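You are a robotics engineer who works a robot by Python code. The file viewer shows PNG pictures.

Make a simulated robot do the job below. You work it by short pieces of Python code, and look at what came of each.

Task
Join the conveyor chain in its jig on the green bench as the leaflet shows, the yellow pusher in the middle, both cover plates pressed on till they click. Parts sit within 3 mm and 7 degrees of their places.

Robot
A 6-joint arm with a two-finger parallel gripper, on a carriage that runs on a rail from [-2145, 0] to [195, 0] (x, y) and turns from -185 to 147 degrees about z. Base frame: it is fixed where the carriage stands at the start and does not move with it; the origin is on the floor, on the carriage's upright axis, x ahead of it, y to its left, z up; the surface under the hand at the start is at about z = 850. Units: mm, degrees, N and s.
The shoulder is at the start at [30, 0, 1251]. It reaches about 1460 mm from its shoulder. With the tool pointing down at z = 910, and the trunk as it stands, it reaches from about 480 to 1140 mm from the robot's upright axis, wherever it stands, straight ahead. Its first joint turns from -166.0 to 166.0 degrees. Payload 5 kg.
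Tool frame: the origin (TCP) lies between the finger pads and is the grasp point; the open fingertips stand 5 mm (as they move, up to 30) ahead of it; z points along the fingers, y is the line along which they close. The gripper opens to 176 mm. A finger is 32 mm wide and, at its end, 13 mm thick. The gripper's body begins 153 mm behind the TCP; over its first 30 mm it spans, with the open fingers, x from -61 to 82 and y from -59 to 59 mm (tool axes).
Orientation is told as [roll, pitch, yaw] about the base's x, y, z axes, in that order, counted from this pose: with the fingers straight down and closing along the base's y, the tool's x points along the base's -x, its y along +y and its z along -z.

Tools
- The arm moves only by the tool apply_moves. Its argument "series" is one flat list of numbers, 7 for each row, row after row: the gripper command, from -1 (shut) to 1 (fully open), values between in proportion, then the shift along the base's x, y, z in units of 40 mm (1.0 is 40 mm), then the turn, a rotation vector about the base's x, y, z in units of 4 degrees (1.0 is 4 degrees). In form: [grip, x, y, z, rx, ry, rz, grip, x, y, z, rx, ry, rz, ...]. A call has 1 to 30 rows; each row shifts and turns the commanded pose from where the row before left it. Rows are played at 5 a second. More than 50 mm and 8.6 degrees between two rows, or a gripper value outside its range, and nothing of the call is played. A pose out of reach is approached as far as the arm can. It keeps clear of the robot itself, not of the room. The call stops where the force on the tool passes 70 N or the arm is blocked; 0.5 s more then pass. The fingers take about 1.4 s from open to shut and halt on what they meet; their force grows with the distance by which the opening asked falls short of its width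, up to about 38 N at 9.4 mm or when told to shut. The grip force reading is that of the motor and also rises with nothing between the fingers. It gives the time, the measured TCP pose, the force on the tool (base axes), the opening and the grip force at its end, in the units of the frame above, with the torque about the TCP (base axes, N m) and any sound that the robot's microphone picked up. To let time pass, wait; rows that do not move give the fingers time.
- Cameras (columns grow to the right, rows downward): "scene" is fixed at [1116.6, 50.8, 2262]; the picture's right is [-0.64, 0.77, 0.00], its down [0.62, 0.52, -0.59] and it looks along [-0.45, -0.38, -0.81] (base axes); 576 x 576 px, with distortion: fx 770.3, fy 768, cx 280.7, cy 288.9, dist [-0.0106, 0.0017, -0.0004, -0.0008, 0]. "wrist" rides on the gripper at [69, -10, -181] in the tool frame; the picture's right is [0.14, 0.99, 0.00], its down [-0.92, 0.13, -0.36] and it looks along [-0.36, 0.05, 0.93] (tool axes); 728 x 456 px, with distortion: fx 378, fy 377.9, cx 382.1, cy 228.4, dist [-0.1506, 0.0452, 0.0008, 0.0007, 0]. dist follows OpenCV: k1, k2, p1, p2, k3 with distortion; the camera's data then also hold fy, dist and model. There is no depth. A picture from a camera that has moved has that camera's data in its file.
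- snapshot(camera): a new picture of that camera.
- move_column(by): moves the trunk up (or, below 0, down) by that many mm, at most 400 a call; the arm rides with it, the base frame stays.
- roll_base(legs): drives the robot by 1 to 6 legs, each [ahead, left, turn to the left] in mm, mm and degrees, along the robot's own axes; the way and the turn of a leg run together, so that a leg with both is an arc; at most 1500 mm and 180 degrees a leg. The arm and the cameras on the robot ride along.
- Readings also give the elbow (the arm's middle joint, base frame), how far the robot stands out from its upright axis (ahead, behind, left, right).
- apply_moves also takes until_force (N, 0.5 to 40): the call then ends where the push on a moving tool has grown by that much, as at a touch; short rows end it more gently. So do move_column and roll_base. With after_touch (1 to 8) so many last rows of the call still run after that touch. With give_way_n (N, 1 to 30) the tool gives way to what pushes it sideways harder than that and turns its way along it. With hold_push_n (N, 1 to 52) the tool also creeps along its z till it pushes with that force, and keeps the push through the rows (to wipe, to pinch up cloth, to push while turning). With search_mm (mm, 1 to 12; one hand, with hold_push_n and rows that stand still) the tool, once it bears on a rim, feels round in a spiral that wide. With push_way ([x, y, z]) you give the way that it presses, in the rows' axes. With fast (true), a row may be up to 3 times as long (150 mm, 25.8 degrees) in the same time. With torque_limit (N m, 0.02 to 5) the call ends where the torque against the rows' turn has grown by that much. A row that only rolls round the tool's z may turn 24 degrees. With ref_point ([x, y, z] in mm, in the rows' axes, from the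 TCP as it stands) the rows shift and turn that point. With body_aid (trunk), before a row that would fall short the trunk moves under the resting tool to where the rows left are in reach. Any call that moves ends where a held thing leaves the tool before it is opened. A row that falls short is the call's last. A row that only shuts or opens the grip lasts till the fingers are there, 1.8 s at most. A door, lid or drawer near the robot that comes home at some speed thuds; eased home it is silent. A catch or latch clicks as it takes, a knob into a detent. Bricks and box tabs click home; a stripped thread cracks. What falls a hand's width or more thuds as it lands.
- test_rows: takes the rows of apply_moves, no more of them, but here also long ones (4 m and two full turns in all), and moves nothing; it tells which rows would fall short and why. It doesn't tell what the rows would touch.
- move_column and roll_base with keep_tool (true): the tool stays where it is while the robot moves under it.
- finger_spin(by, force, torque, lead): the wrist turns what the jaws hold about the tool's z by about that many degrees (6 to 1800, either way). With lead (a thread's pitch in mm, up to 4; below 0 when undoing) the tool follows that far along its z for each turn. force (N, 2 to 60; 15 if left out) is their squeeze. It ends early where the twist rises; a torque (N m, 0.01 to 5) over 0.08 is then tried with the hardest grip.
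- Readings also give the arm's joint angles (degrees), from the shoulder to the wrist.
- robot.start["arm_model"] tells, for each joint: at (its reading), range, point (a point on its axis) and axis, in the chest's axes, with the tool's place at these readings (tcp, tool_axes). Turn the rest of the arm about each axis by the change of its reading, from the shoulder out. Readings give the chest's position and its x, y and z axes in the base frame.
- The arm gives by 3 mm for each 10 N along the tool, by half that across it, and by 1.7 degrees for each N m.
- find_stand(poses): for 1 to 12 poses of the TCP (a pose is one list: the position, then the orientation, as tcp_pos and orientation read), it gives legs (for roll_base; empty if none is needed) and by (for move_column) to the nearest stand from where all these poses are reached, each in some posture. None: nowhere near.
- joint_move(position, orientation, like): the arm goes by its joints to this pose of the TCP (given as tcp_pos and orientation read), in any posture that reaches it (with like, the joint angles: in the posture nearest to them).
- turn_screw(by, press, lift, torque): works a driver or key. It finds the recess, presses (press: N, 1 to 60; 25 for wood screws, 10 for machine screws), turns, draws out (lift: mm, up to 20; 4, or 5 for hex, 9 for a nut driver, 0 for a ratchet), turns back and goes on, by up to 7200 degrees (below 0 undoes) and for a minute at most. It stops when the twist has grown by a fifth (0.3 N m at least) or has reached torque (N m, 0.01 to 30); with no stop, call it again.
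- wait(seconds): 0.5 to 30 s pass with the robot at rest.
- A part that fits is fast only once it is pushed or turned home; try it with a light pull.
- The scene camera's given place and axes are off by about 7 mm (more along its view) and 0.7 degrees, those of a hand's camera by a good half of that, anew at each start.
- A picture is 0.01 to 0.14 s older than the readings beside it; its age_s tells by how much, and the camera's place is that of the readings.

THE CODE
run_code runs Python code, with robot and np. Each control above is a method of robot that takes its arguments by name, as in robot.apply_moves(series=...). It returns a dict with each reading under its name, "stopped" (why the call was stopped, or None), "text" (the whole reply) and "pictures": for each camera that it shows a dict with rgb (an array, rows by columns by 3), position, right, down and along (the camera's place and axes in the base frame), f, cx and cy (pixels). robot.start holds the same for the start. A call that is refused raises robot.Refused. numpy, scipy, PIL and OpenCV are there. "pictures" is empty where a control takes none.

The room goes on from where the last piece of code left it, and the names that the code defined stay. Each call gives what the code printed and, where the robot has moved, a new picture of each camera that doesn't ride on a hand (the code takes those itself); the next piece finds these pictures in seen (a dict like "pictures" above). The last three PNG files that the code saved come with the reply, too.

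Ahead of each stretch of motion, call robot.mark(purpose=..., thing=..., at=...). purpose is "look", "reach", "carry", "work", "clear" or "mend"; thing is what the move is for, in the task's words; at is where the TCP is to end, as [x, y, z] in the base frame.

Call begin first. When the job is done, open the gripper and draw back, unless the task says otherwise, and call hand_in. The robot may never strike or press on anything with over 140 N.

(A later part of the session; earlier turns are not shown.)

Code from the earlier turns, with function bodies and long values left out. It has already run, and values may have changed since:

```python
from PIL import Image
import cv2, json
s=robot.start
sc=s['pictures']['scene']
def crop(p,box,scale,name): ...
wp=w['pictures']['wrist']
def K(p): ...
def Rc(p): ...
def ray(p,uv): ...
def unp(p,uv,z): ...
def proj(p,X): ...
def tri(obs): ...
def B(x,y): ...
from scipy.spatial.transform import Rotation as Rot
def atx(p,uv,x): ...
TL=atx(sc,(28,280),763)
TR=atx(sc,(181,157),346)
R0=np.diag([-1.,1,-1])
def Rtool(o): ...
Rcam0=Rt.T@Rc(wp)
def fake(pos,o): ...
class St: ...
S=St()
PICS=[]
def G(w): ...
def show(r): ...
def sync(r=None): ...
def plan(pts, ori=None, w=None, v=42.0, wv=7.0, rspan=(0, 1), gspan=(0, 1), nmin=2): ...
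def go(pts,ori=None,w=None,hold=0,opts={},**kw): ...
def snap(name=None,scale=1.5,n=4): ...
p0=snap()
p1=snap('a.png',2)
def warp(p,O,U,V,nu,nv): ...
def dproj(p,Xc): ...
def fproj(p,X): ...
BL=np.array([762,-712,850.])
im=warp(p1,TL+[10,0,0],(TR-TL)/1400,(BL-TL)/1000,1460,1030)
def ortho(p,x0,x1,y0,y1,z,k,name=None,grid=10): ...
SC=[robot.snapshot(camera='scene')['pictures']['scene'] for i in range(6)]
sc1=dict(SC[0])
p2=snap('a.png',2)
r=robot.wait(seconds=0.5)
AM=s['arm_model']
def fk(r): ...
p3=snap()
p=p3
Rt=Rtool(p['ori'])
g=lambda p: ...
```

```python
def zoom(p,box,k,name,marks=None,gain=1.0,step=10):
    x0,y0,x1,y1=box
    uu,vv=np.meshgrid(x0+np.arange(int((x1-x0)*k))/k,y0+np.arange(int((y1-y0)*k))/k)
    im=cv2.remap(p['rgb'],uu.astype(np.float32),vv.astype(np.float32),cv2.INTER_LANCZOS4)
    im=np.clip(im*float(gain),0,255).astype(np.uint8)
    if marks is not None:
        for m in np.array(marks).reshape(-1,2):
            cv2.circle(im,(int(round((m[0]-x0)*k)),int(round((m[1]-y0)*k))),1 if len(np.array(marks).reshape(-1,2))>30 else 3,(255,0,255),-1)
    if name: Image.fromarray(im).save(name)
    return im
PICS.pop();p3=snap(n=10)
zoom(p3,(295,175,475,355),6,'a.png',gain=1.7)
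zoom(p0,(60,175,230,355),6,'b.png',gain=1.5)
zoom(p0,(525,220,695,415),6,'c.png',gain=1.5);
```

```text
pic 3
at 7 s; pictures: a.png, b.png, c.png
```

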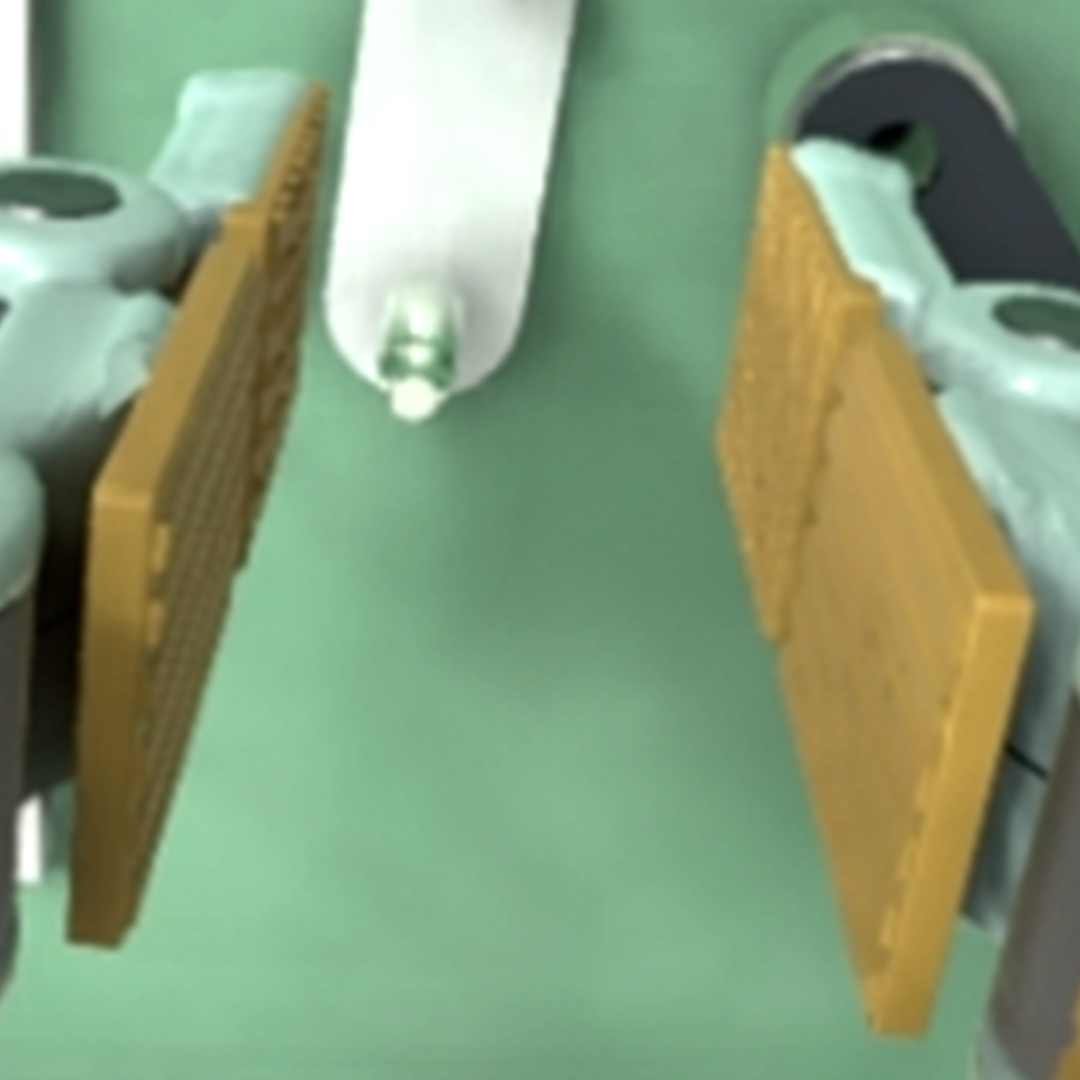

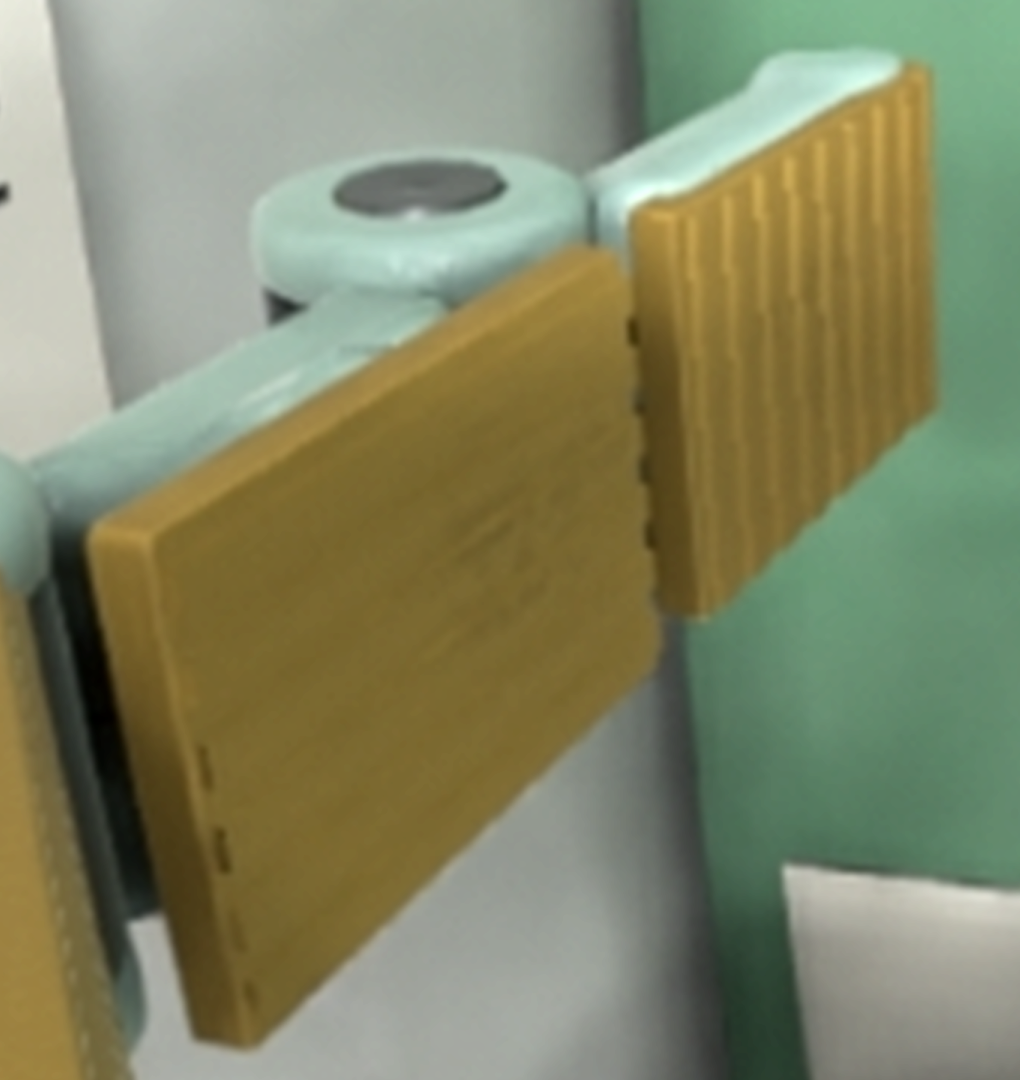

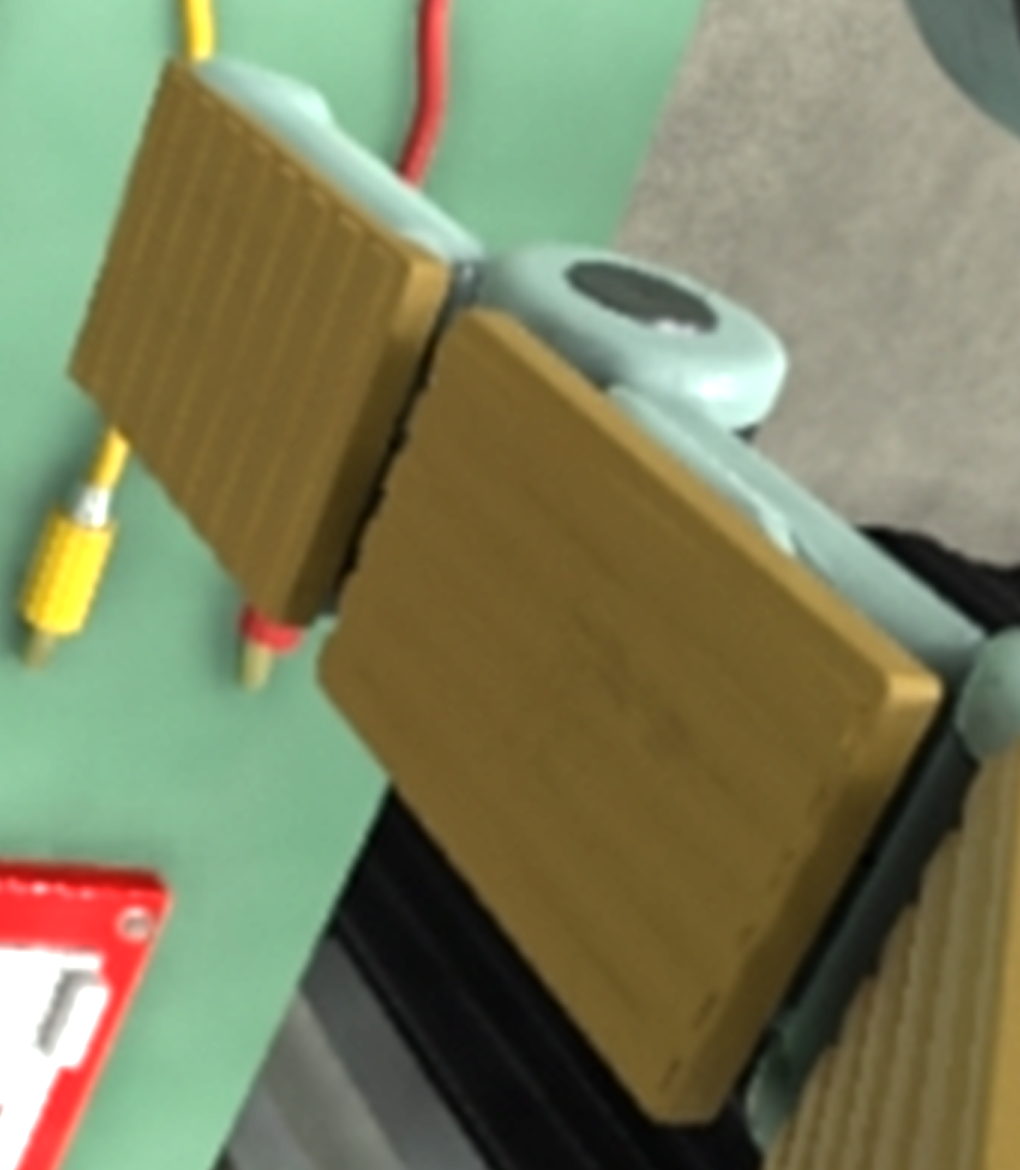

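```python
from scipy.optimize import least_squares
from scipy.ndimage import map_coordinates, gaussian_filter1d
def Z(o,x,y,k=6): return (o[0]+x/k,o[1]+y/k)
a,b,c=(295,175),(60,175),(525,220)
# pad features: name -> (initial xyz, [(sx,sy,uv)])
PAD={'tip42':([14,20.8,28],[(1,-1,Z(a,329,86)),(1,1,Z(a,769,143)),(-1,1,Z(a,714,442))]),
'db42':([14,20.8,-5],[(1,-1,Z(a,268,212)),(1,1,Z(a,842,298)),(-1,-1,Z(a,246,570)),(-1,1,Z(a,764,638))]),
'mo42':([14,28,-50],[(1,-1,Z(a,93,492)),(1,1,Z(a,1034,604)),(-1,-1,Z(a,67,942)),(-1,1,Z(a,926,1038))]),
'mi42':([14,25,-50],[(1,-1,Z(a,150,498)),(1,1,Z(a,978,598)),(-1,-1,Z(a,120,948)),(-1,1,Z(a,874,1034))]),
'tip176':([14,88,5],[(1,-1,Z(b,932,64)),(-1,-1,Z(b,940,410)),(1,1,Z(c,168,58)),(-1,1,Z(c,67,374))]),
'db176':([14,88,-25],[(1,-1,Z(b,680,210)),(-1,-1,Z(b,708,620)),(1,1,Z(c,412,260)),(-1,1,Z(c,280,622))]),
'mo176':([14,93,-70],[(1,-1,Z(b,88,532)),(-1,-1,Z(b,195,1042)),(1,1,Z(c,942,688)),(-1,1,Z(c,715,1122))]),
'mi176':([14,90,-70],[(1,-1,Z(b,152,538)),(-1,-1,Z(b,252,1050)),(1,1,Z(c,892,682)),(-1,1,Z(c,655,1122))]),
'cap176':([18,100,-30],[(1,-1,Z(b,418,188)),(1,1,Z(c,642,296))])}
def samp(p,uv):
    if 'flt' not in p: p['flt']=p['rgb'].astype(np.float32)
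    sh=uv.shape[:-1];u=uv.reshape(sh[0],-1,2).astype(np.float32)
    return np.stack([map_coordinates(p['flt'][...,k],[u[...,1],u[...,0]],order=1,mode='nearest') for k in range(3)],-1).reshape(*sh,3)
def stad(L,r,n=16):
    P=[];N=[]
    for sg in (1,-1):
        for t in np.linspace(-np.pi/2,np.pi/2,n):
            nn=np.array([sg*np.cos(t),np.sin(t)]);P.append(np.array([sg*L/2,0])+r*nn);N.append(nn)
        for x in np.linspace(-L/2,L/2,n+2)[1:-1]: P.append([x,sg*r]);N.append([0,sg])
    return np.array(P),np.array(N,float)
def circ(cx,r,n=20):
    t=np.arange(n)*2*np.pi/n;N=np.c_[np.cos(t),np.sin(t)];return N*r+[cx,0],N
def rot2(th): c,s_=np.cos(np.radians(th)),np.sin(np.radians(th));return np.array([[c,-s_],[s_,c]])
def edges(p,W,N,z,wt,rng):
    # strongest fall of the colour score wt along +N
    t=np.linspace(-rng,rng,int(rng*20)+1)
    X=W[:,None,:]+t[None,:,None]*N[:,None,:]
    uv=fproj(p,np.c_[X.reshape(-1,2),np.full(X.size//2,z)]).reshape(len(W),len(t),2)
    v=samp(p,uv)@np.array(wt,float)
    ppm=np.linalg.norm(uv[:,-1]-uv[:,0],axis=1).mean()/(2*rng)
    gq=-gaussian_filter1d(v,0.6/ppm/0.1,axis=1,order=1,mode='nearest')*10/ppm
    i=gq.argmax(1);k=np.arange(len(W));u=uv[k,i]
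    H,Wd=p['rgb'].shape[:2]
    ok=(i>1)&(i<len(t)-2)&(gq[k,i]>3)&(u[:,0]>1)&(u[:,1]>1)&(u[:,0]<Wd-2)&(u[:,1]<H-2)
    return X[k,i],u,ok
def fitstad(p,x,y,th,z,wt=(1,0,0),r=12,L=50,hole=None,rngs=(5,3,1.5,1.2),sel=None,fixL=False,hwt=None,hsel=(1,-1)):
    q=np.array([x,y,th,L,r,hole or 3.])
    for it,rng in enumerate(rngs):
        P,N=stad(q[3],q[4]);R=rot2(q[2])
        if sel: m=sel(P);P=P[m];N=N[m]
        E,U,ok=edges(p,P@R.T+q[:2],N@R.T,z,wt,rng);E=E[ok];U=U[ok];EH=np.zeros((0,2))
        if hole and it>=len(rngs)-2:
            for sg in hsel:
                P,N=circ(sg*q[3]/2,q[5]);e,u,ok=edges(p,P@R.T+q[:2],-N@R.T,z,hwt or wt,min(rng,1.5));EH=np.r_[EH,e[ok]];U=np.r_[U,u[ok]]
        def res(q):
            l=(E-q[:2])@rot2(q[2]);d=np.hypot(np.maximum(np.abs(l[:,0])-q[3]/2,0),l[:,1])-q[4]
            l=(EH-q[:2])@rot2(q[2]);h=np.hypot(np.abs(l[:,0])-q[3]/2,l[:,1])-q[5]
            return np.r_[d,h,(q[3]-L)*(30 if fixL or it<1 else .01),(q[4]-r)*(30 if it<1 else .01),(q[5]-(hole or 3))*.01]
        o=least_squares(res,q,loss='soft_l1' if it<2 else 'cauchy',f_scale=.25);q=o.x
    ends=np.c_[q[:2]+np.outer([-1,1],rot2(q[2])[:,0]*q[3]/2),[z,z]]
    return dict(q=q,uv=fproj(p,ends),U=U,mad=np.median(np.abs(o.fun)),n=len(U))
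OBS=[]
def addst(key,p,name,*a,**k):
    f=fitstad(p,*a,**k);print(key,name,f['q'],round(f['mad'],2),f['n'])
    OBS[:]=[o for o in OBS if not(o[0]==key and o[1] in(name+'-',name+'+'))]
    OBS.append((key,name+'-',f['uv'][0]));OBS.append((key,name+'+',f['uv'][1]));return f['U']
U=[addst('s',sc1,'cov1',410.5,-594,85.5,853,hole=3),addst('s',sc1,'cov2',634,-447,-1.4,853,hole=3),addst('s',sc1,'pinB',698,-556,86,853,wt=(.5,0,.5)),addst('s',sc1,'pinA',293,-571,28,853,wt=(.5,0,.5))]
zoom(sc1,(150,260,330,445),5,'a.png',np.vstack(U))
c=unp(p0,(385.5,374),853);U=[addst(0,p0,'cov1',c[0],c[1],85.5,853,hole=3)];c=unp(p0,(410.5,314.5),853);U+=[addst(0,p0,'pinA',c[0],c[1],28,853,wt=(.5,0,.5))]
U=[addst(1,p1,'cov1',399,-610,85.5,853,hole=3),addst(1,p1,'cov2',627,-458,-1.4,853,hole=3),addst(1,p1,'pinB',690.5,-568,86,853,wt=(.5,0,.5)),addst(1,p1,'pinA',279,-588,28,853,wt=(.5,0,.5))]
zoom(p1,(150,10,550,190),3.5,'b.png',np.vstack(U))
c=unp(p3,(19,223),853);U=[addst(3,p3,'cov1',c[0],c[1],85.5,853,hole=3)]
c=unp(p3,(282,24),853);U+=[addst(3,p3,'cov2',c[0],c[1],-1.4,853,hole=3)]
c=unp(p3,(371.5,192),853);U+=[addst(3,p3,'pinB',c[0],c[1],86,853,wt=(.5,0,.5))]
zoom(p3,(0,0,420,280),3.5,'c.png',np.vstack(U));
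```

```text
s cov1 [ 410.37 -594.06   85.92   49.28   11.67    3.  ] 0.04 104
s cov2 [ 634.09 -446.7    -1.77   49.84   11.72    3.27] 0.05 104
s pinB [ 697.   -553.86   84.79   48.22   11.88    3.  ] 0.02 62
s pinA [ 292.53 -570.99   27.64   48.6    11.99    3.  ] 0.1 64
0 cov1 [ 406.74 -598.43   86.28   49.97   12.1     3.07] 0.04 104
0 pinA [ 284.76 -576.36   27.78   49.93   12.21    3.  ] 0.05 60
1 cov1 [ 399.05 -610.37   85.92   50.4    12.24    3.26] 0.05 104
1 cov2 [ 626.69 -458.3    -1.5    50.22   12.18    3.39] 0.05 104
1 pinB [ 690.64 -567.83   85.04   49.67   12.32    3.  ] 0.08 64
1 pinA [ 278.98 -588.2    27.87   49.88   12.07    3.  ] 0.09 63
3 cov1 [ 393.02 -608.69   85.61   50.81   12.26    3.49] 0.05 94
3 cov2 [ 622.19 -456.03   -1.44   50.45   12.25    3.54] 0.01 104
3 pinB [ 686.35 -565.94   84.91   50.34   12.18    3.  ] 0.09 62
at 7 s; pictures: a.png, b.png, c.png
```

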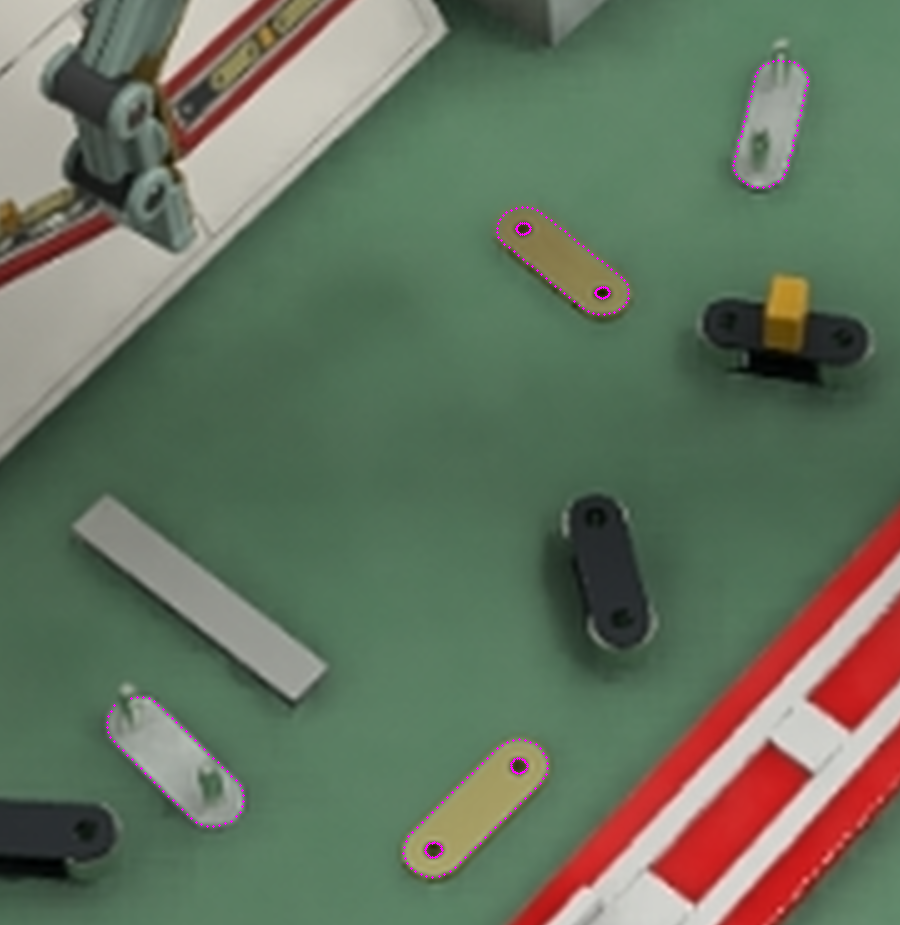

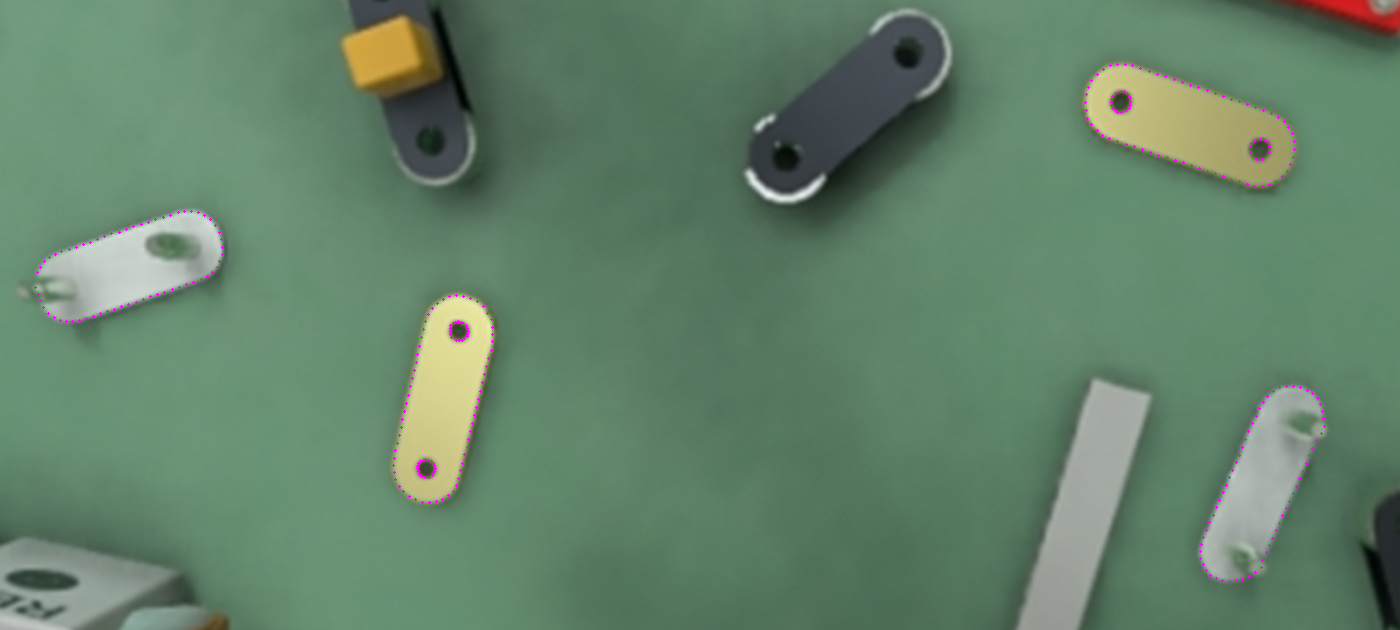

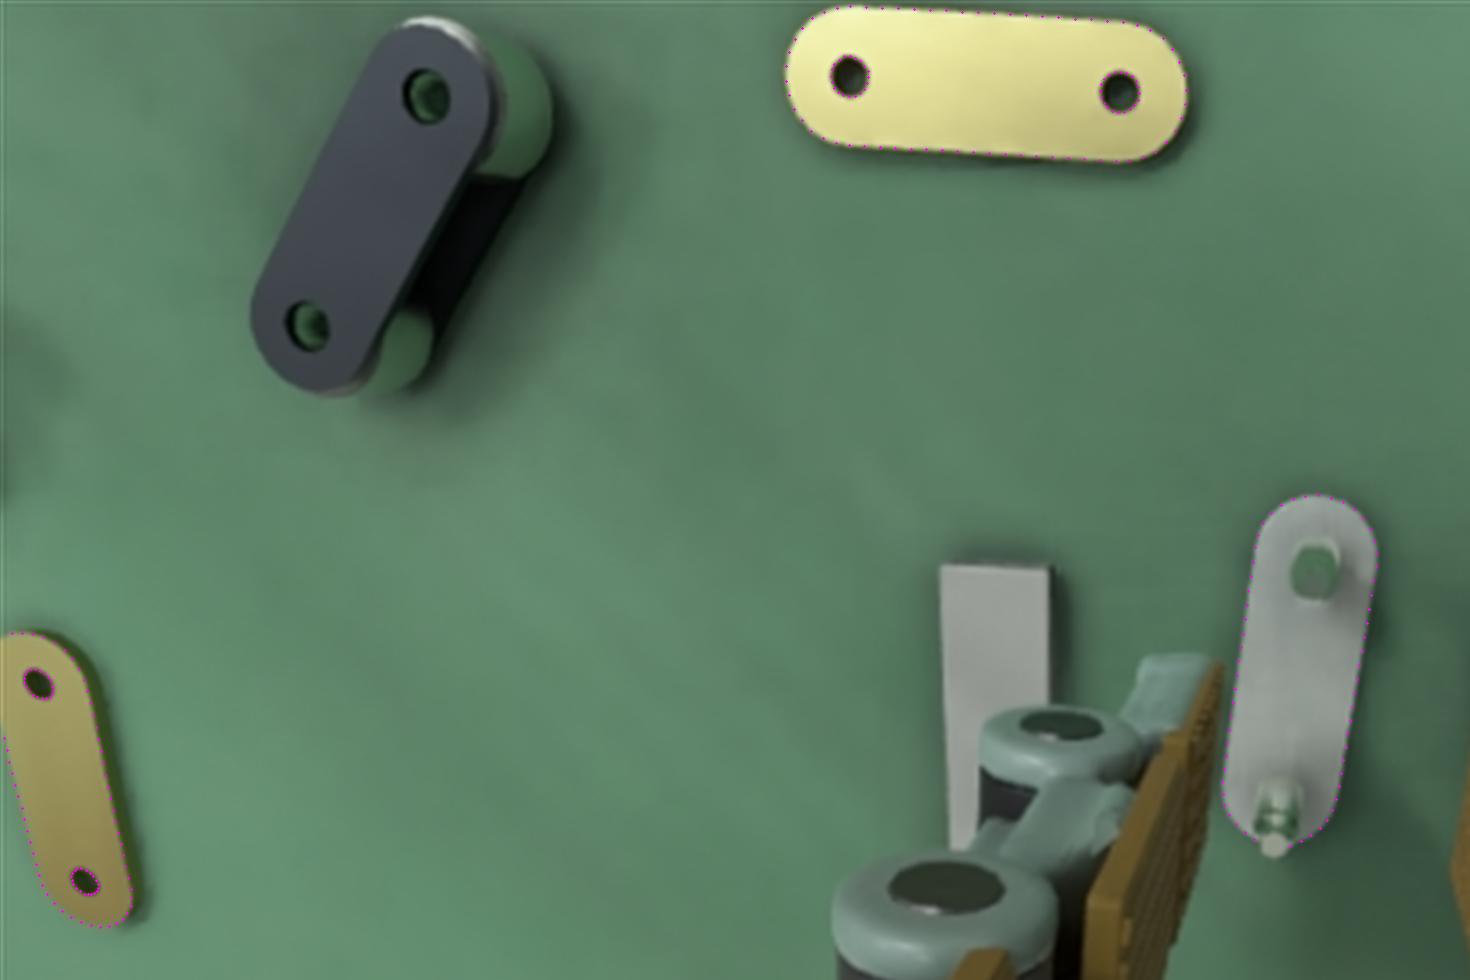

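```python
Rcam_n=Rot.from_rotvec([-.08,-.02,0],degrees=True).as_matrix()@Rcam0; tcam_n=np.array([69.,-10,-181])
OBJ={'cov1':[403,-602,86],'cov2':[630,-450,-1.5],'pinB':[694,-560,85],'pinA':[283,-580,28]}
TYP={'cov1':'cov','cov2':'cov','pinA':'pin','pinB':'pin'}
ZT={'cov':854.,'pin':853.}
PTS={}
PSIG={1:(.7,.2)}
CAL={'he':np.zeros(6),'sc':np.zeros(6),'d':{}}
def rv(v): return Rot.from_rotvec(v,degrees=True).as_matrix()
def campose(key,he,scd,d):
    if key=='s': return sc['position']+scd[:3],rv(scd[3:])@Rc(sc)
    p=PICS[key];R=rv(d[3:])@Rtool(p['ori'])
    return p['tcp']+d[:3]+R@(tcam_n+he[:3]),R@rv(he[3:])@Rcam_n
def BA(usepad=1.0,verbose=True,Ls=.3):
    keys=sorted({o[0] for o in OBS if o[0]!='s'})
    blocks=[('he',CAL['he']),('sc',CAL['sc']),('L',[50.])]+[(('d',k),CAL['d'].get(k,np.zeros(6))) for k in keys]+[(('o',k),v) for k,v in OBJ.items()]+[(('z',k),[v]) for k,v in ZT.items()]+[(('p',k),v[0]) for k,v in PAD.items()]+[(('x',k),v) for k,v in PTS.items()]
    idx={};x0=[]
    for k,v in blocks: idx[k]=slice(len(x0),len(x0)+len(v));x0+=list(v)
    def res(x,rep=False):
        V=lambda k:x[idx[k]]
        he=V('he');out=[he[:3]/4,he[3:]/.5,V('sc')[:3]/8,V('sc')[3:]/.7,(V('L')-50)/Ls]
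        cp={'s':campose('s',he,V('sc'),None)}
        for k in keys:
            sg=PSIG.get(k,(.5,.08));d=V(('d',k));out+=[d[:3]/sg[0],d[3:]/sg[1]];cp[k]=campose(k,he,None,d)
        for key,n,uv in OBS:
            if n in PTS: X=V(('x',n));sg=.4
            else:
                o=V(('o',n[:-1]));X=np.r_[o[:2]+rot2(o[2])[:,0]*V('L')[0]/2*(1 if n[-1]=='+' else -1),V(('z',TYP[n[:-1]]))];sg=.2
            t,R=cp[key];e=dproj(sc if key=='s' else wp,((X-t)@R)[None])[0]-uv;out.append(e/sg)
            if rep and np.abs(e).max()>.5: print('  res',key,n,e)
        t=tcam_n+he[:3];R=rv(he[3:])@Rcam_n
        for k,(_,ob) in PAD.items():
            X=V(('p',k))
            e=dproj(wp,(np.array([X*[a,b,1] for a,b,_ in ob])-t)@R)-np.array([o[2] for o in ob]);out.append(e.ravel()/.7*usepad)
            if rep and np.abs(e).max()>1.5: print('  pad',k,e.ravel())
        return np.concatenate(out)
    o=least_squares(res,np.array(x0,float),loss='soft_l1',f_scale=2,x_scale='jac');x=o.x;res(x,verbose)
    sd=np.sqrt(np.diag(np.linalg.pinv(o.jac.T@o.jac)))
    CAL['he']=x[idx['he']];CAL['sc']=x[idx['sc']]
    for k in keys: CAL['d'][k]=x[idx[('d',k)]]
    for k in OBJ: OBJ[k]=x[idx[('o',k)]]
    for k in ZT: ZT[k]=x[idx[('z',k)]][0]
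    for k in PTS: PTS[k]=x[idx[('x',k)]]
    for k in PAD: PAD[k]=(x[idx[('p',k)]],PAD[k][1])
    for k,_ in blocks:
        if verbose==2 or (verbose and not(k[0]=='p' and 'tip' not in k[1])): print(k,x[idx[k]],'+-',sd[idx[k]])
    print('cost',o.cost)
def cal(key,p=None,used=True):
    q=dict(p or (sc1 if key=='s' else PICS[key]))
    t,R=campose(key,CAL['he'],CAL['sc'],CAL['d'].get(key,np.zeros(6)) if used else np.zeros(6))
    q.update(position=t,right=R[:,0],down=R[:,1],along=R[:,2]);return q
def toolcam(key):
    q=dict(PICS[key]);he=CAL['he'];R=rv(he[3:])@Rcam_n
    q.update(position=tcam_n+he[:3],right=R[:,0],down=R[:,1],along=R[:,2]);return q
BA(.01);print();BA(1,2)
```

```text
pad db42 [ 0.43  1.25 -1.17 -1.34 -1.58  0.54  0.57 -0.44]
  pad db176 [-1.53  0.97 -0.82  0.25 -0.76 -0.9  -1.57 -0.42]
he [ 1.75 -0.12  1.27 -0.03  0.25  0.36] +- [2.05 1.94 3.86 0.12 0.13 0.24]
sc [-1.21  5.41  5.35 -0.43  0.26 -0.07] +- [5.44 6.43 6.3  0.25 0.2  0.23]
L [49.66] +- [0.17]
('d', 0) [-0.02 -0.03  0.05  0.   -0.01  0.01] +- [0.5  0.5  0.49 0.08 0.08 0.07]
('d', 1) [ 0.06  0.13 -0.13  0.04  0.1   0.01] +- [0.62 0.61 0.6  0.15 0.13 0.08]
('d', 3) [-0.01 -0.05 -0.01  0.01 -0.02 -0.02] +- [0.47 0.48 0.47 0.08 0.08 0.07]
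('o', 'cov1') [ 397.17 -602.71   85.65] +- [1.48 1.22 0.33]
('o', 'cov2') [ 623.4  -453.77   -1.8 ] +- [2.04 1.82 0.29]
('o', 'pinB') [ 686.02 -562.54   84.58] +- [1.7  1.75 0.31]
('o', 'pinA') [ 277.91 -580.03   27.5 ] +- [1.6  1.35 0.37]
('z', 'cov') [857.19] +- [4.18]
('z', 'pin') [856.1] +- [4.18]
('p', 'tip42') [15.14 20.23 19.4 ] +- [24.25 23.85 73.08]
('p', 'tip176') [15.43 85.1  -5.27] +- [19.21 27.61 48.04]
cost 6.484327167662385

he [ 1.45 -0.05  1.13  0.14  0.31  0.23] +- [1.41 0.38 3.82 0.07 0.11 0.05]
sc [-1.61  5.35  4.67 -0.41  0.32  0.04] +- [4.55 6.21 5.97 0.25 0.19 0.11]
L [49.63] +- [0.15]
('d', 0) [ 0.02 -0.07  0.14 -0.   -0.04  0.  ] +- [0.49 0.49 0.5  0.08 0.08 0.07]
('d', 1) [ 0.22  0.02  0.06  0.01 -0.01  0.  ] +- [0.59 0.6  0.56 0.14 0.11 0.07]
('d', 3) [-0.13  0.04 -0.19  0.02 -0.07 -0.03] +- [0.47 0.46 0.45 0.08 0.07 0.07]
('o', 'cov1') [ 396.69 -603.23   85.83] +- [0.72 0.87 0.24]
('o', 'cov2') [ 622.65 -453.83   -1.69] +- [0.54 1.23 0.19]
('o', 'pinB') [ 685.45 -562.34   84.7 ] +- [0.5  1.09 0.22]
('o', 'pinA') [ 277.37 -580.82   27.62] +- [0.92 0.84 0.29]
('z', 'cov') [857.51] +- [4.04]
('z', 'pin') [856.41] +- [4.03]
('p', 'tip42') [15.08 20.12 19.36] +- [0.36 0.45 5.45]
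('p', 'db42') [ 14.96  21.47 -18.98] +- [0.36 0.45 4.98]
('p', 'mo42') [ 15.11  26.23 -68.42] +- [0.32 0.51 4.46]
('p', 'mi42') [ 15.13  23.03 -68.4 ] +- [0.32 0.45 4.46]
('p', 'tip176') [15.41 85.02 -5.5 ] +- [0.34 1.56 5.12]
('p', 'db176') [ 15.3   86.67 -43.86] +- [0.33 1.61 4.7 ]
('p', 'mo176') [ 15.02  90.88 -92.75] +- [0.32 1.73 4.25]
('p', 'mi176') [ 15.18  87.55 -92.67] +- [0.32 1.67 4.25]
('p', 'cap176') [ 15.51 103.99 -46.  ] +- [1.42 2.94 5.47]
cost 19.19586421989334
at 7 s; pictures: none, as the robot has not moved
```

```python
def pose(key): return PICS[key]['tcp']+CAL['d'][key][:3]
S.pos=pose(3).copy()
r=go([[685.5,-562.3,910],[685.5,-562.3,888]],(0,0,-95.3),w=36,v=20)
r=go([685.5,-562.3,876],v=1.2,opts=dict(until_force=3))
p4=snap('a.png',2)
```

```text
4 rows; aim [ 685.5 -562.3  888. ]
pos [684.7, -563.4, 888.7] ori [0.2, -0.2, -95.4] F [-0.5, 0.1, 0.2] M [0.0, 0.02, 0.0] open 37.5 gf 0.1 stop None t 7.7
   > joints allow a turn about the tool's z of: [110.0, -220.0]
14 rows; aim [ 685.5 -562.3  876. ]
pos [684.7, -563.5, 880.3] ori [0.2, -0.2, -95.3] F [0.5, -0.5, -0.6] M [-0.01, -0.03, -0.02] open 37.5 gf 0.0 stop stopped in row 12: the force on the tool changed by as much as was asked; the commanded pose now lies on the row's line, as far along as the tool got t 10.5
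   > joints allow a turn about the tool's z of: [110.0, -220.0]
   > stopped in row 12: the force on the tool changed by as much as was asked; the commanded pose now lies on the row's line, as far along as the tool got
pic 4
at 11 s; pictures: scene, a.png
```

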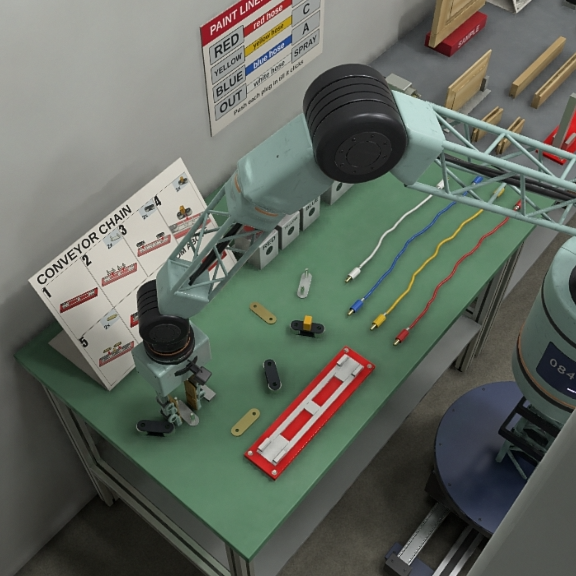

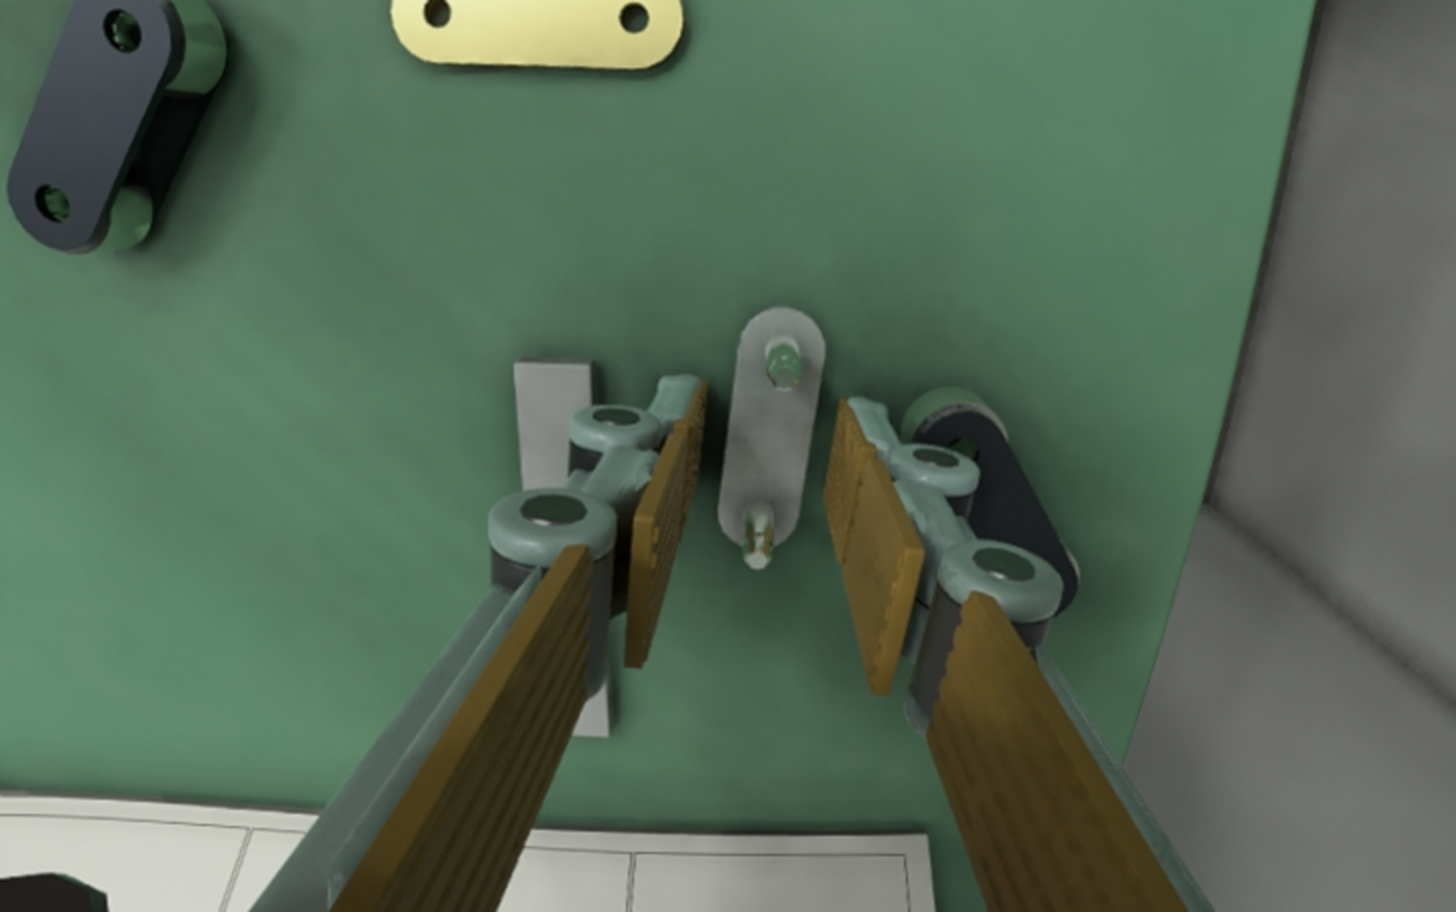

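```python
S.pos=np.array([685.5,-562.3,880.2]);S.R=Rtool((0,0,-95.3))
def go(pts,ori=None,w=None,hold=0,opts={},**kw):
    if np.ndim(pts)==1: pts=[pts]
    rows,p1,R1,g1=plan(pts,ori,w,**kw)
    if hold: rows=np.r_[rows,np.tile([g1,0,0,0,0,0,0],(hold,1))]
    assert len(rows)<=30,len(rows)
    r=robot.apply_moves(series=[float(x) for x in rows.ravel()],**opts)
    S.r=r;S.g=g1
    if r['stopped']:
        C=np.r_[np.zeros((1,6)),np.cumsum(rows[:,1:],0)];t=np.linspace(0,len(rows),2000)
        C=np.stack([np.interp(t,np.arange(len(C)),C[:,k]) for k in range(6)],1)
        i=np.linalg.norm(S.pos+C[:,:3]*40-r['tcp_pos'],axis=1).argmin()
        S.pos=S.pos+C[i,:3]*40;S.R=rv(C[i,3:]*4)@S.R
    else: S.pos=p1;S.R=R1
    print(len(rows),'rows; aim',S.pos);show(r);return r
def eul(R): return Rot.from_matrix(R@R0).as_euler('xyz',degrees=True)
def snap(name=None,scale=2,n=6):
    ps=[robot.snapshot(camera='wrist')['pictures']['wrist'] for i in range(n)]
    p=dict(ps[-1]);p['rgb']=np.mean([q['rgb'].astype(float) for q in ps],0).round().astype(np.uint8)
    p['read']=np.array(S.r['tcp_pos']);p['rori']=np.array(S.r['orientation']);p['opening']=S.r['opening']
    p['tcp']=S.pos.copy();p['ori']=eul(S.R);p['fk']=fk(S.r)
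    R=Rc(p)@Rcam_n.T;p['ci']=p['position']-R@tcam_n
    PICS.append(p)
    if name: crop(p,(0,0,728,456),scale,name)
    print('pic',len(PICS)-1,'read-aim',p['read']-S.pos,'cam-aim',p['ci']-S.pos,eul(R),'fk-aim',p['fk'][0]-S.pos,p['fk'][1])
    return p
PICS.pop();p4=snap()
for z in (25,26,27,28): print(z,fitstad(toolcam(4),0,0,0,z,wt=(.5,0,.5))['q'])
q=cal(4)
addst(4,q,'pinB',*OBJ['pinB'],ZT['pin'],wt=(.5,0,.5));addst(4,q,'cov2',*OBJ['cov2'],ZT['cov'],hole=3.4)
BA()
```

```text
pic 4 read-aim [-0.8 -1.2  0.1] cam-aim [-0.44 -1.28 -0.87] [  0.25  -0.15 -95.27] fk-aim [0.09 0.42 1.76] [  0.29  -0.27 -95.32]
25 [-0.36  0.55  0.02 49.86 12.04  3.  ]
26 [-0.71  0.6   0.03 50.13 12.1   3.  ]
27 [-1.05  0.65  0.02 50.37 12.16  3.  ]
28 [-1.38  0.7   0.02 50.6  12.22  3.  ]
4 pinB [ 685.98 -562.29   84.69   49.61   11.97    3.  ] 0.01 63
4 cov2 [ 622.94 -453.64   -1.67   49.97   12.06    3.56] 0.01 70
he [ 1.74 -0.12  1.11  0.12  0.24  0.22] +- [1.28 0.36 3.81 0.06 0.1  0.05]
sc [-1.8   4.88  4.66 -0.39  0.32  0.04] +- [4.51 6.11 5.91 0.24 0.19 0.1 ]
L [49.65] +- [0.13]
('d', 0) [ 0.03 -0.1   0.13 -0.   -0.04  0.  ] +- [0.49 0.49 0.49 0.08 0.08 0.07]
('d', 1) [ 0.37  0.09  0.1   0.06 -0.02 -0.  ] +- [0.59 0.59 0.54 0.13 0.11 0.06]
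('d', 3) [ 0.08  0.12 -0.04  0.03 -0.07 -0.03] +- [0.35 0.35 0.36 0.08 0.07 0.06]
('d', 4) [-0.29 -0.09 -0.16 -0.03 -0.02 -0.01] +- [0.36 0.35 0.38 0.08 0.08 0.06]
('o', 'cov1') [ 397.07 -603.14   85.8 ] +- [0.66 0.83 0.23]
('o', 'cov2') [ 622.88 -453.8    -1.67] +- [0.43 1.15 0.14]
('o', 'pinB') [ 685.68 -562.26   84.7 ] +- [0.37 1.02 0.16]
('o', 'pinA') [ 277.76 -580.76   27.62] +- [0.84 0.8  0.29]
('z', 'cov') [857.94] +- [3.97]
('z', 'pin') [856.64] +- [3.96]
('p', 'tip42') [15.1  20.14 19.42] +- [0.35 0.43 5.22]
('p', 'tip176') [15.43 85.13 -5.4 ] +- [0.32 1.42 4.93]
cost 20.730067899184277
at 11 s; pictures: none, as the robot has not moved
```

```python
r=go(S.pos+[0.2,0,0.4],w=16,gspan=(0,.5),hold=3)
p5=snap()
zoom(p5,(290,130,490,330),5,'a.png',gain=1.4)
for z in (25,26): print(z,fitstad(toolcam(5),0,0,0,z,wt=(.5,0,.5),sel=lambda P:np.abs(P[:,0])>18)['q'])
```

```text
5 rows; aim [ 685.7 -562.3  880.6]
pos [685.3, -560.9, 879.7] ori [0.3, -0.2, -95.4] F [0.3, -0.1, 0.6] M [0.04, 0.02, 0.02] open 23.8 gf 28.5 stop None t 12.5
   > mean force: [-0.33, 0.38, -0.22]
   > joints allow a turn about the tool's z of: [110.0, -220.0]
pic 5 read-aim [-0.4  1.4 -0.9] cam-aim [ 0.11  0.13 -1.18] [  0.22  -0.15 -95.39] fk-aim [-1.97  2.01  0.32] [  0.13  -0.16 -95.42]
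25 [-1.84  0.12 -0.01 50.1  12.01  3.  ]
26 [-2.19  0.17 -0.01 50.39 12.07  3.  ]
at 13 s; pictures: scene, a.png
```

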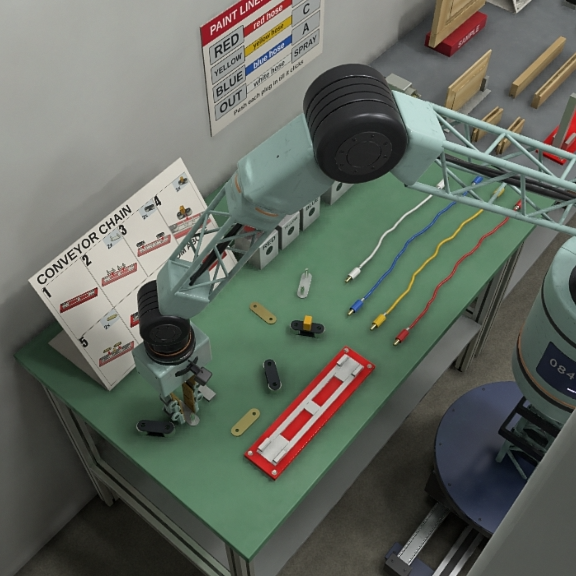

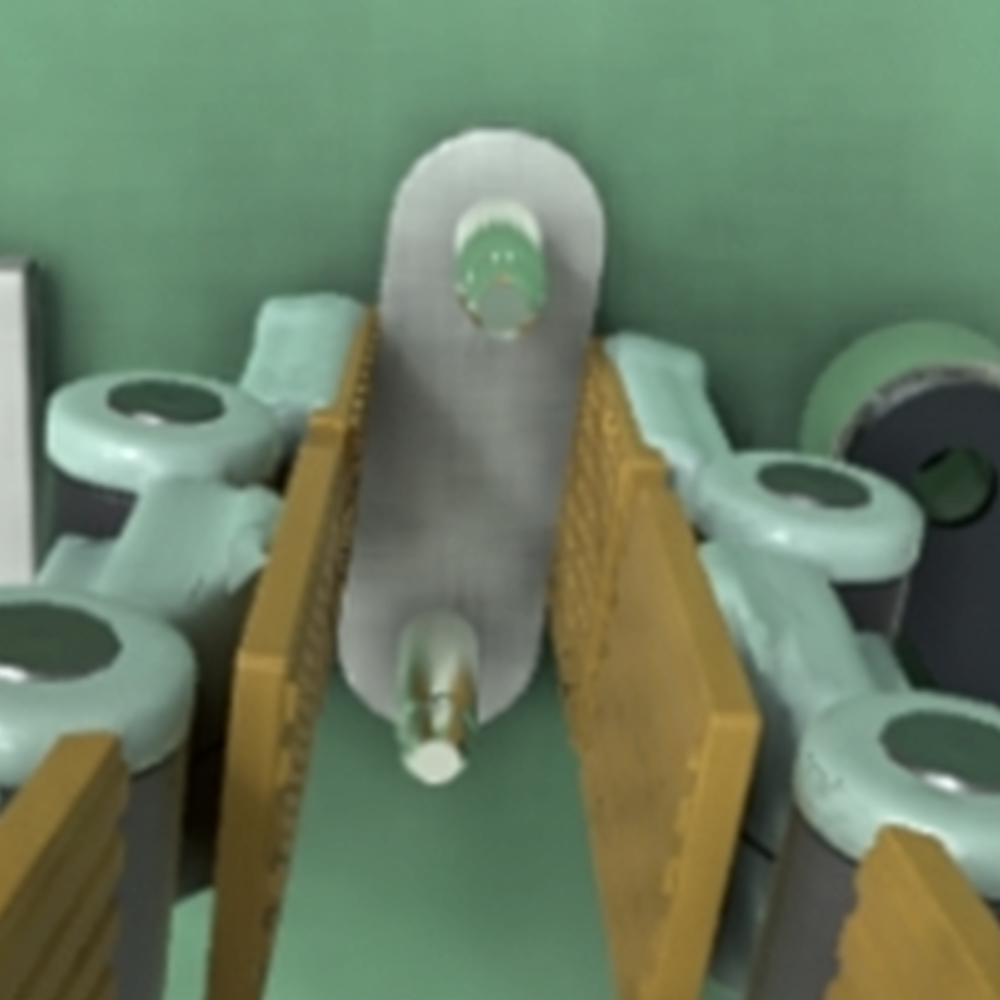

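```python
for k in (4,5):
    q=cal(k,used=False);print(k,fitstad(q,*OBJ['cov2'],ZT['cov'],hole=3.4)['q'],fitstad(q,*OBJ['pinB'],ZT['pin'],wt=(.5,0,.5),sel=lambda P:np.abs(P[:,0])>18)['q'])
print(cv2.phaseCorrelate(g(p4)[400:456,250:440],g(p5)[400:456,250:440]),cv2.phaseCorrelate(g(p4)[0:140,0:140],g(p5)[0:140,0:140]))
ortho(cal('s'),330,710,-430,-310,864,4,'a.png',10);
ortho(cal(0),330,600,-430,-310,864,4,'b.png',10);
```

```text
4 [ 623.06 -453.67   -1.67   49.86   12.03    3.55] [ 685.97 -562.19   84.72   49.52   11.98    3.  ]
5 [ 623.04 -455.01   -1.71   49.99   12.07    3.57] [ 685.64 -563.75   84.73   49.81   11.95    3.  ]
((1.258222686784336, 0.7183700578221881), 0.28098102973567113) ((0.26259394380768697, 0.6869948529188008), 0.5334707185809995)
at 13 s; pictures: a.png, b.png
```

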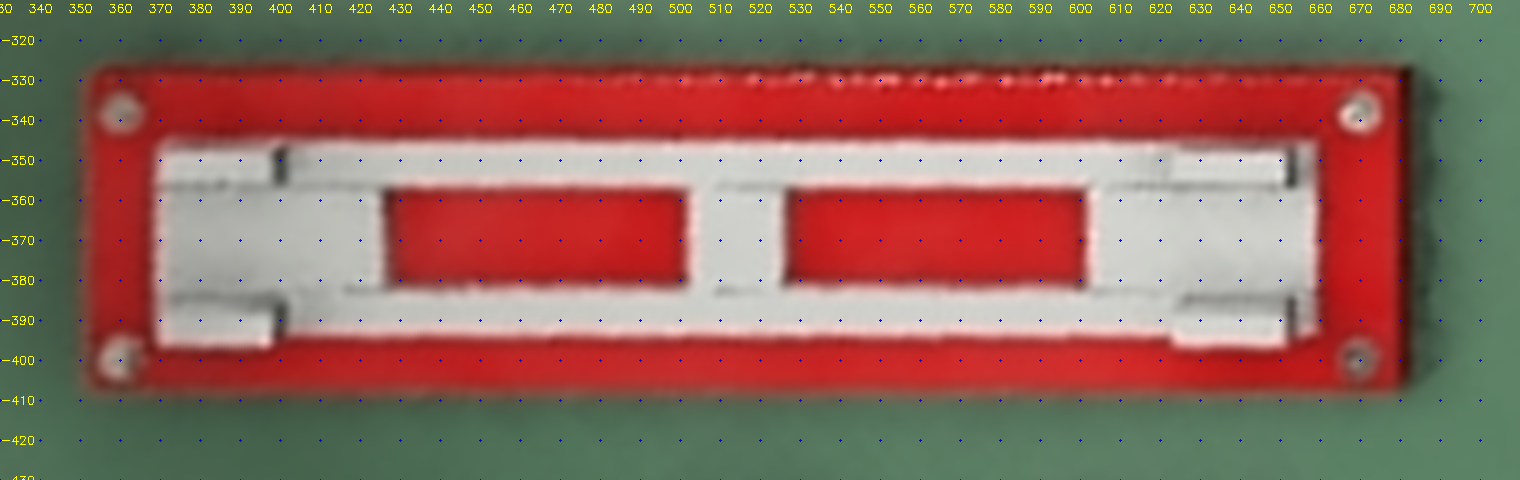

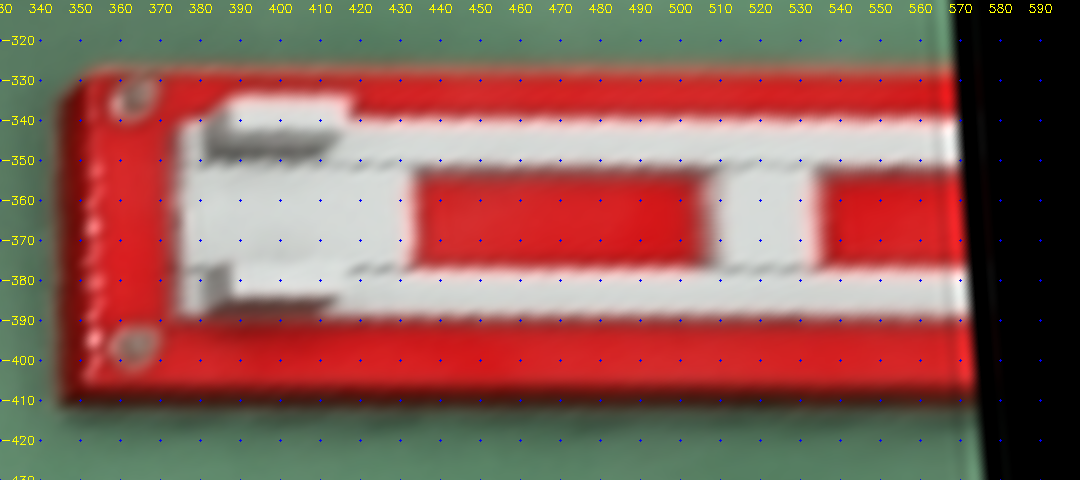

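```python
robot.mark(purpose='carry',thing='first pin plate into its pocket in the jig',at=[565,-367,893])
r=go([[685.7,-562.3,945],[565.2,-367.3,950],[565.2,-367.3,908]],(0,0,0),v=30,wv=8,rspan=(.06,.86),hold=2)
p6=snap('a.png')
zoom(p6,(290,60,490,330),4,'b.png',gain=1.1);
```

```text
22 rows; aim [ 565.2 -367.3  908. ]
pos [564.0, -367.0, 907.1] ori [0.1, -0.2, -0.2] F [0.2, -0.2, -0.8] M [0.0, 0.03, -0.01] open 23.8 gf 28.4 stop None t 17.0
   > mean force: [0.14, 0.09, -1.06]
   > joints allow a turn about the tool's z of: [210.0, -140.0]
pic 6 read-aim [-1.2  0.3 -0.9] cam-aim [-0.37 -0.95 -2.15] [ 0.1  -0.03 -0.31] fk-aim [-1.13  0.8  -0.44] [ 0.22 -0.03 -0.27]
at 17 s; pictures: scene, a.png, b.png
```

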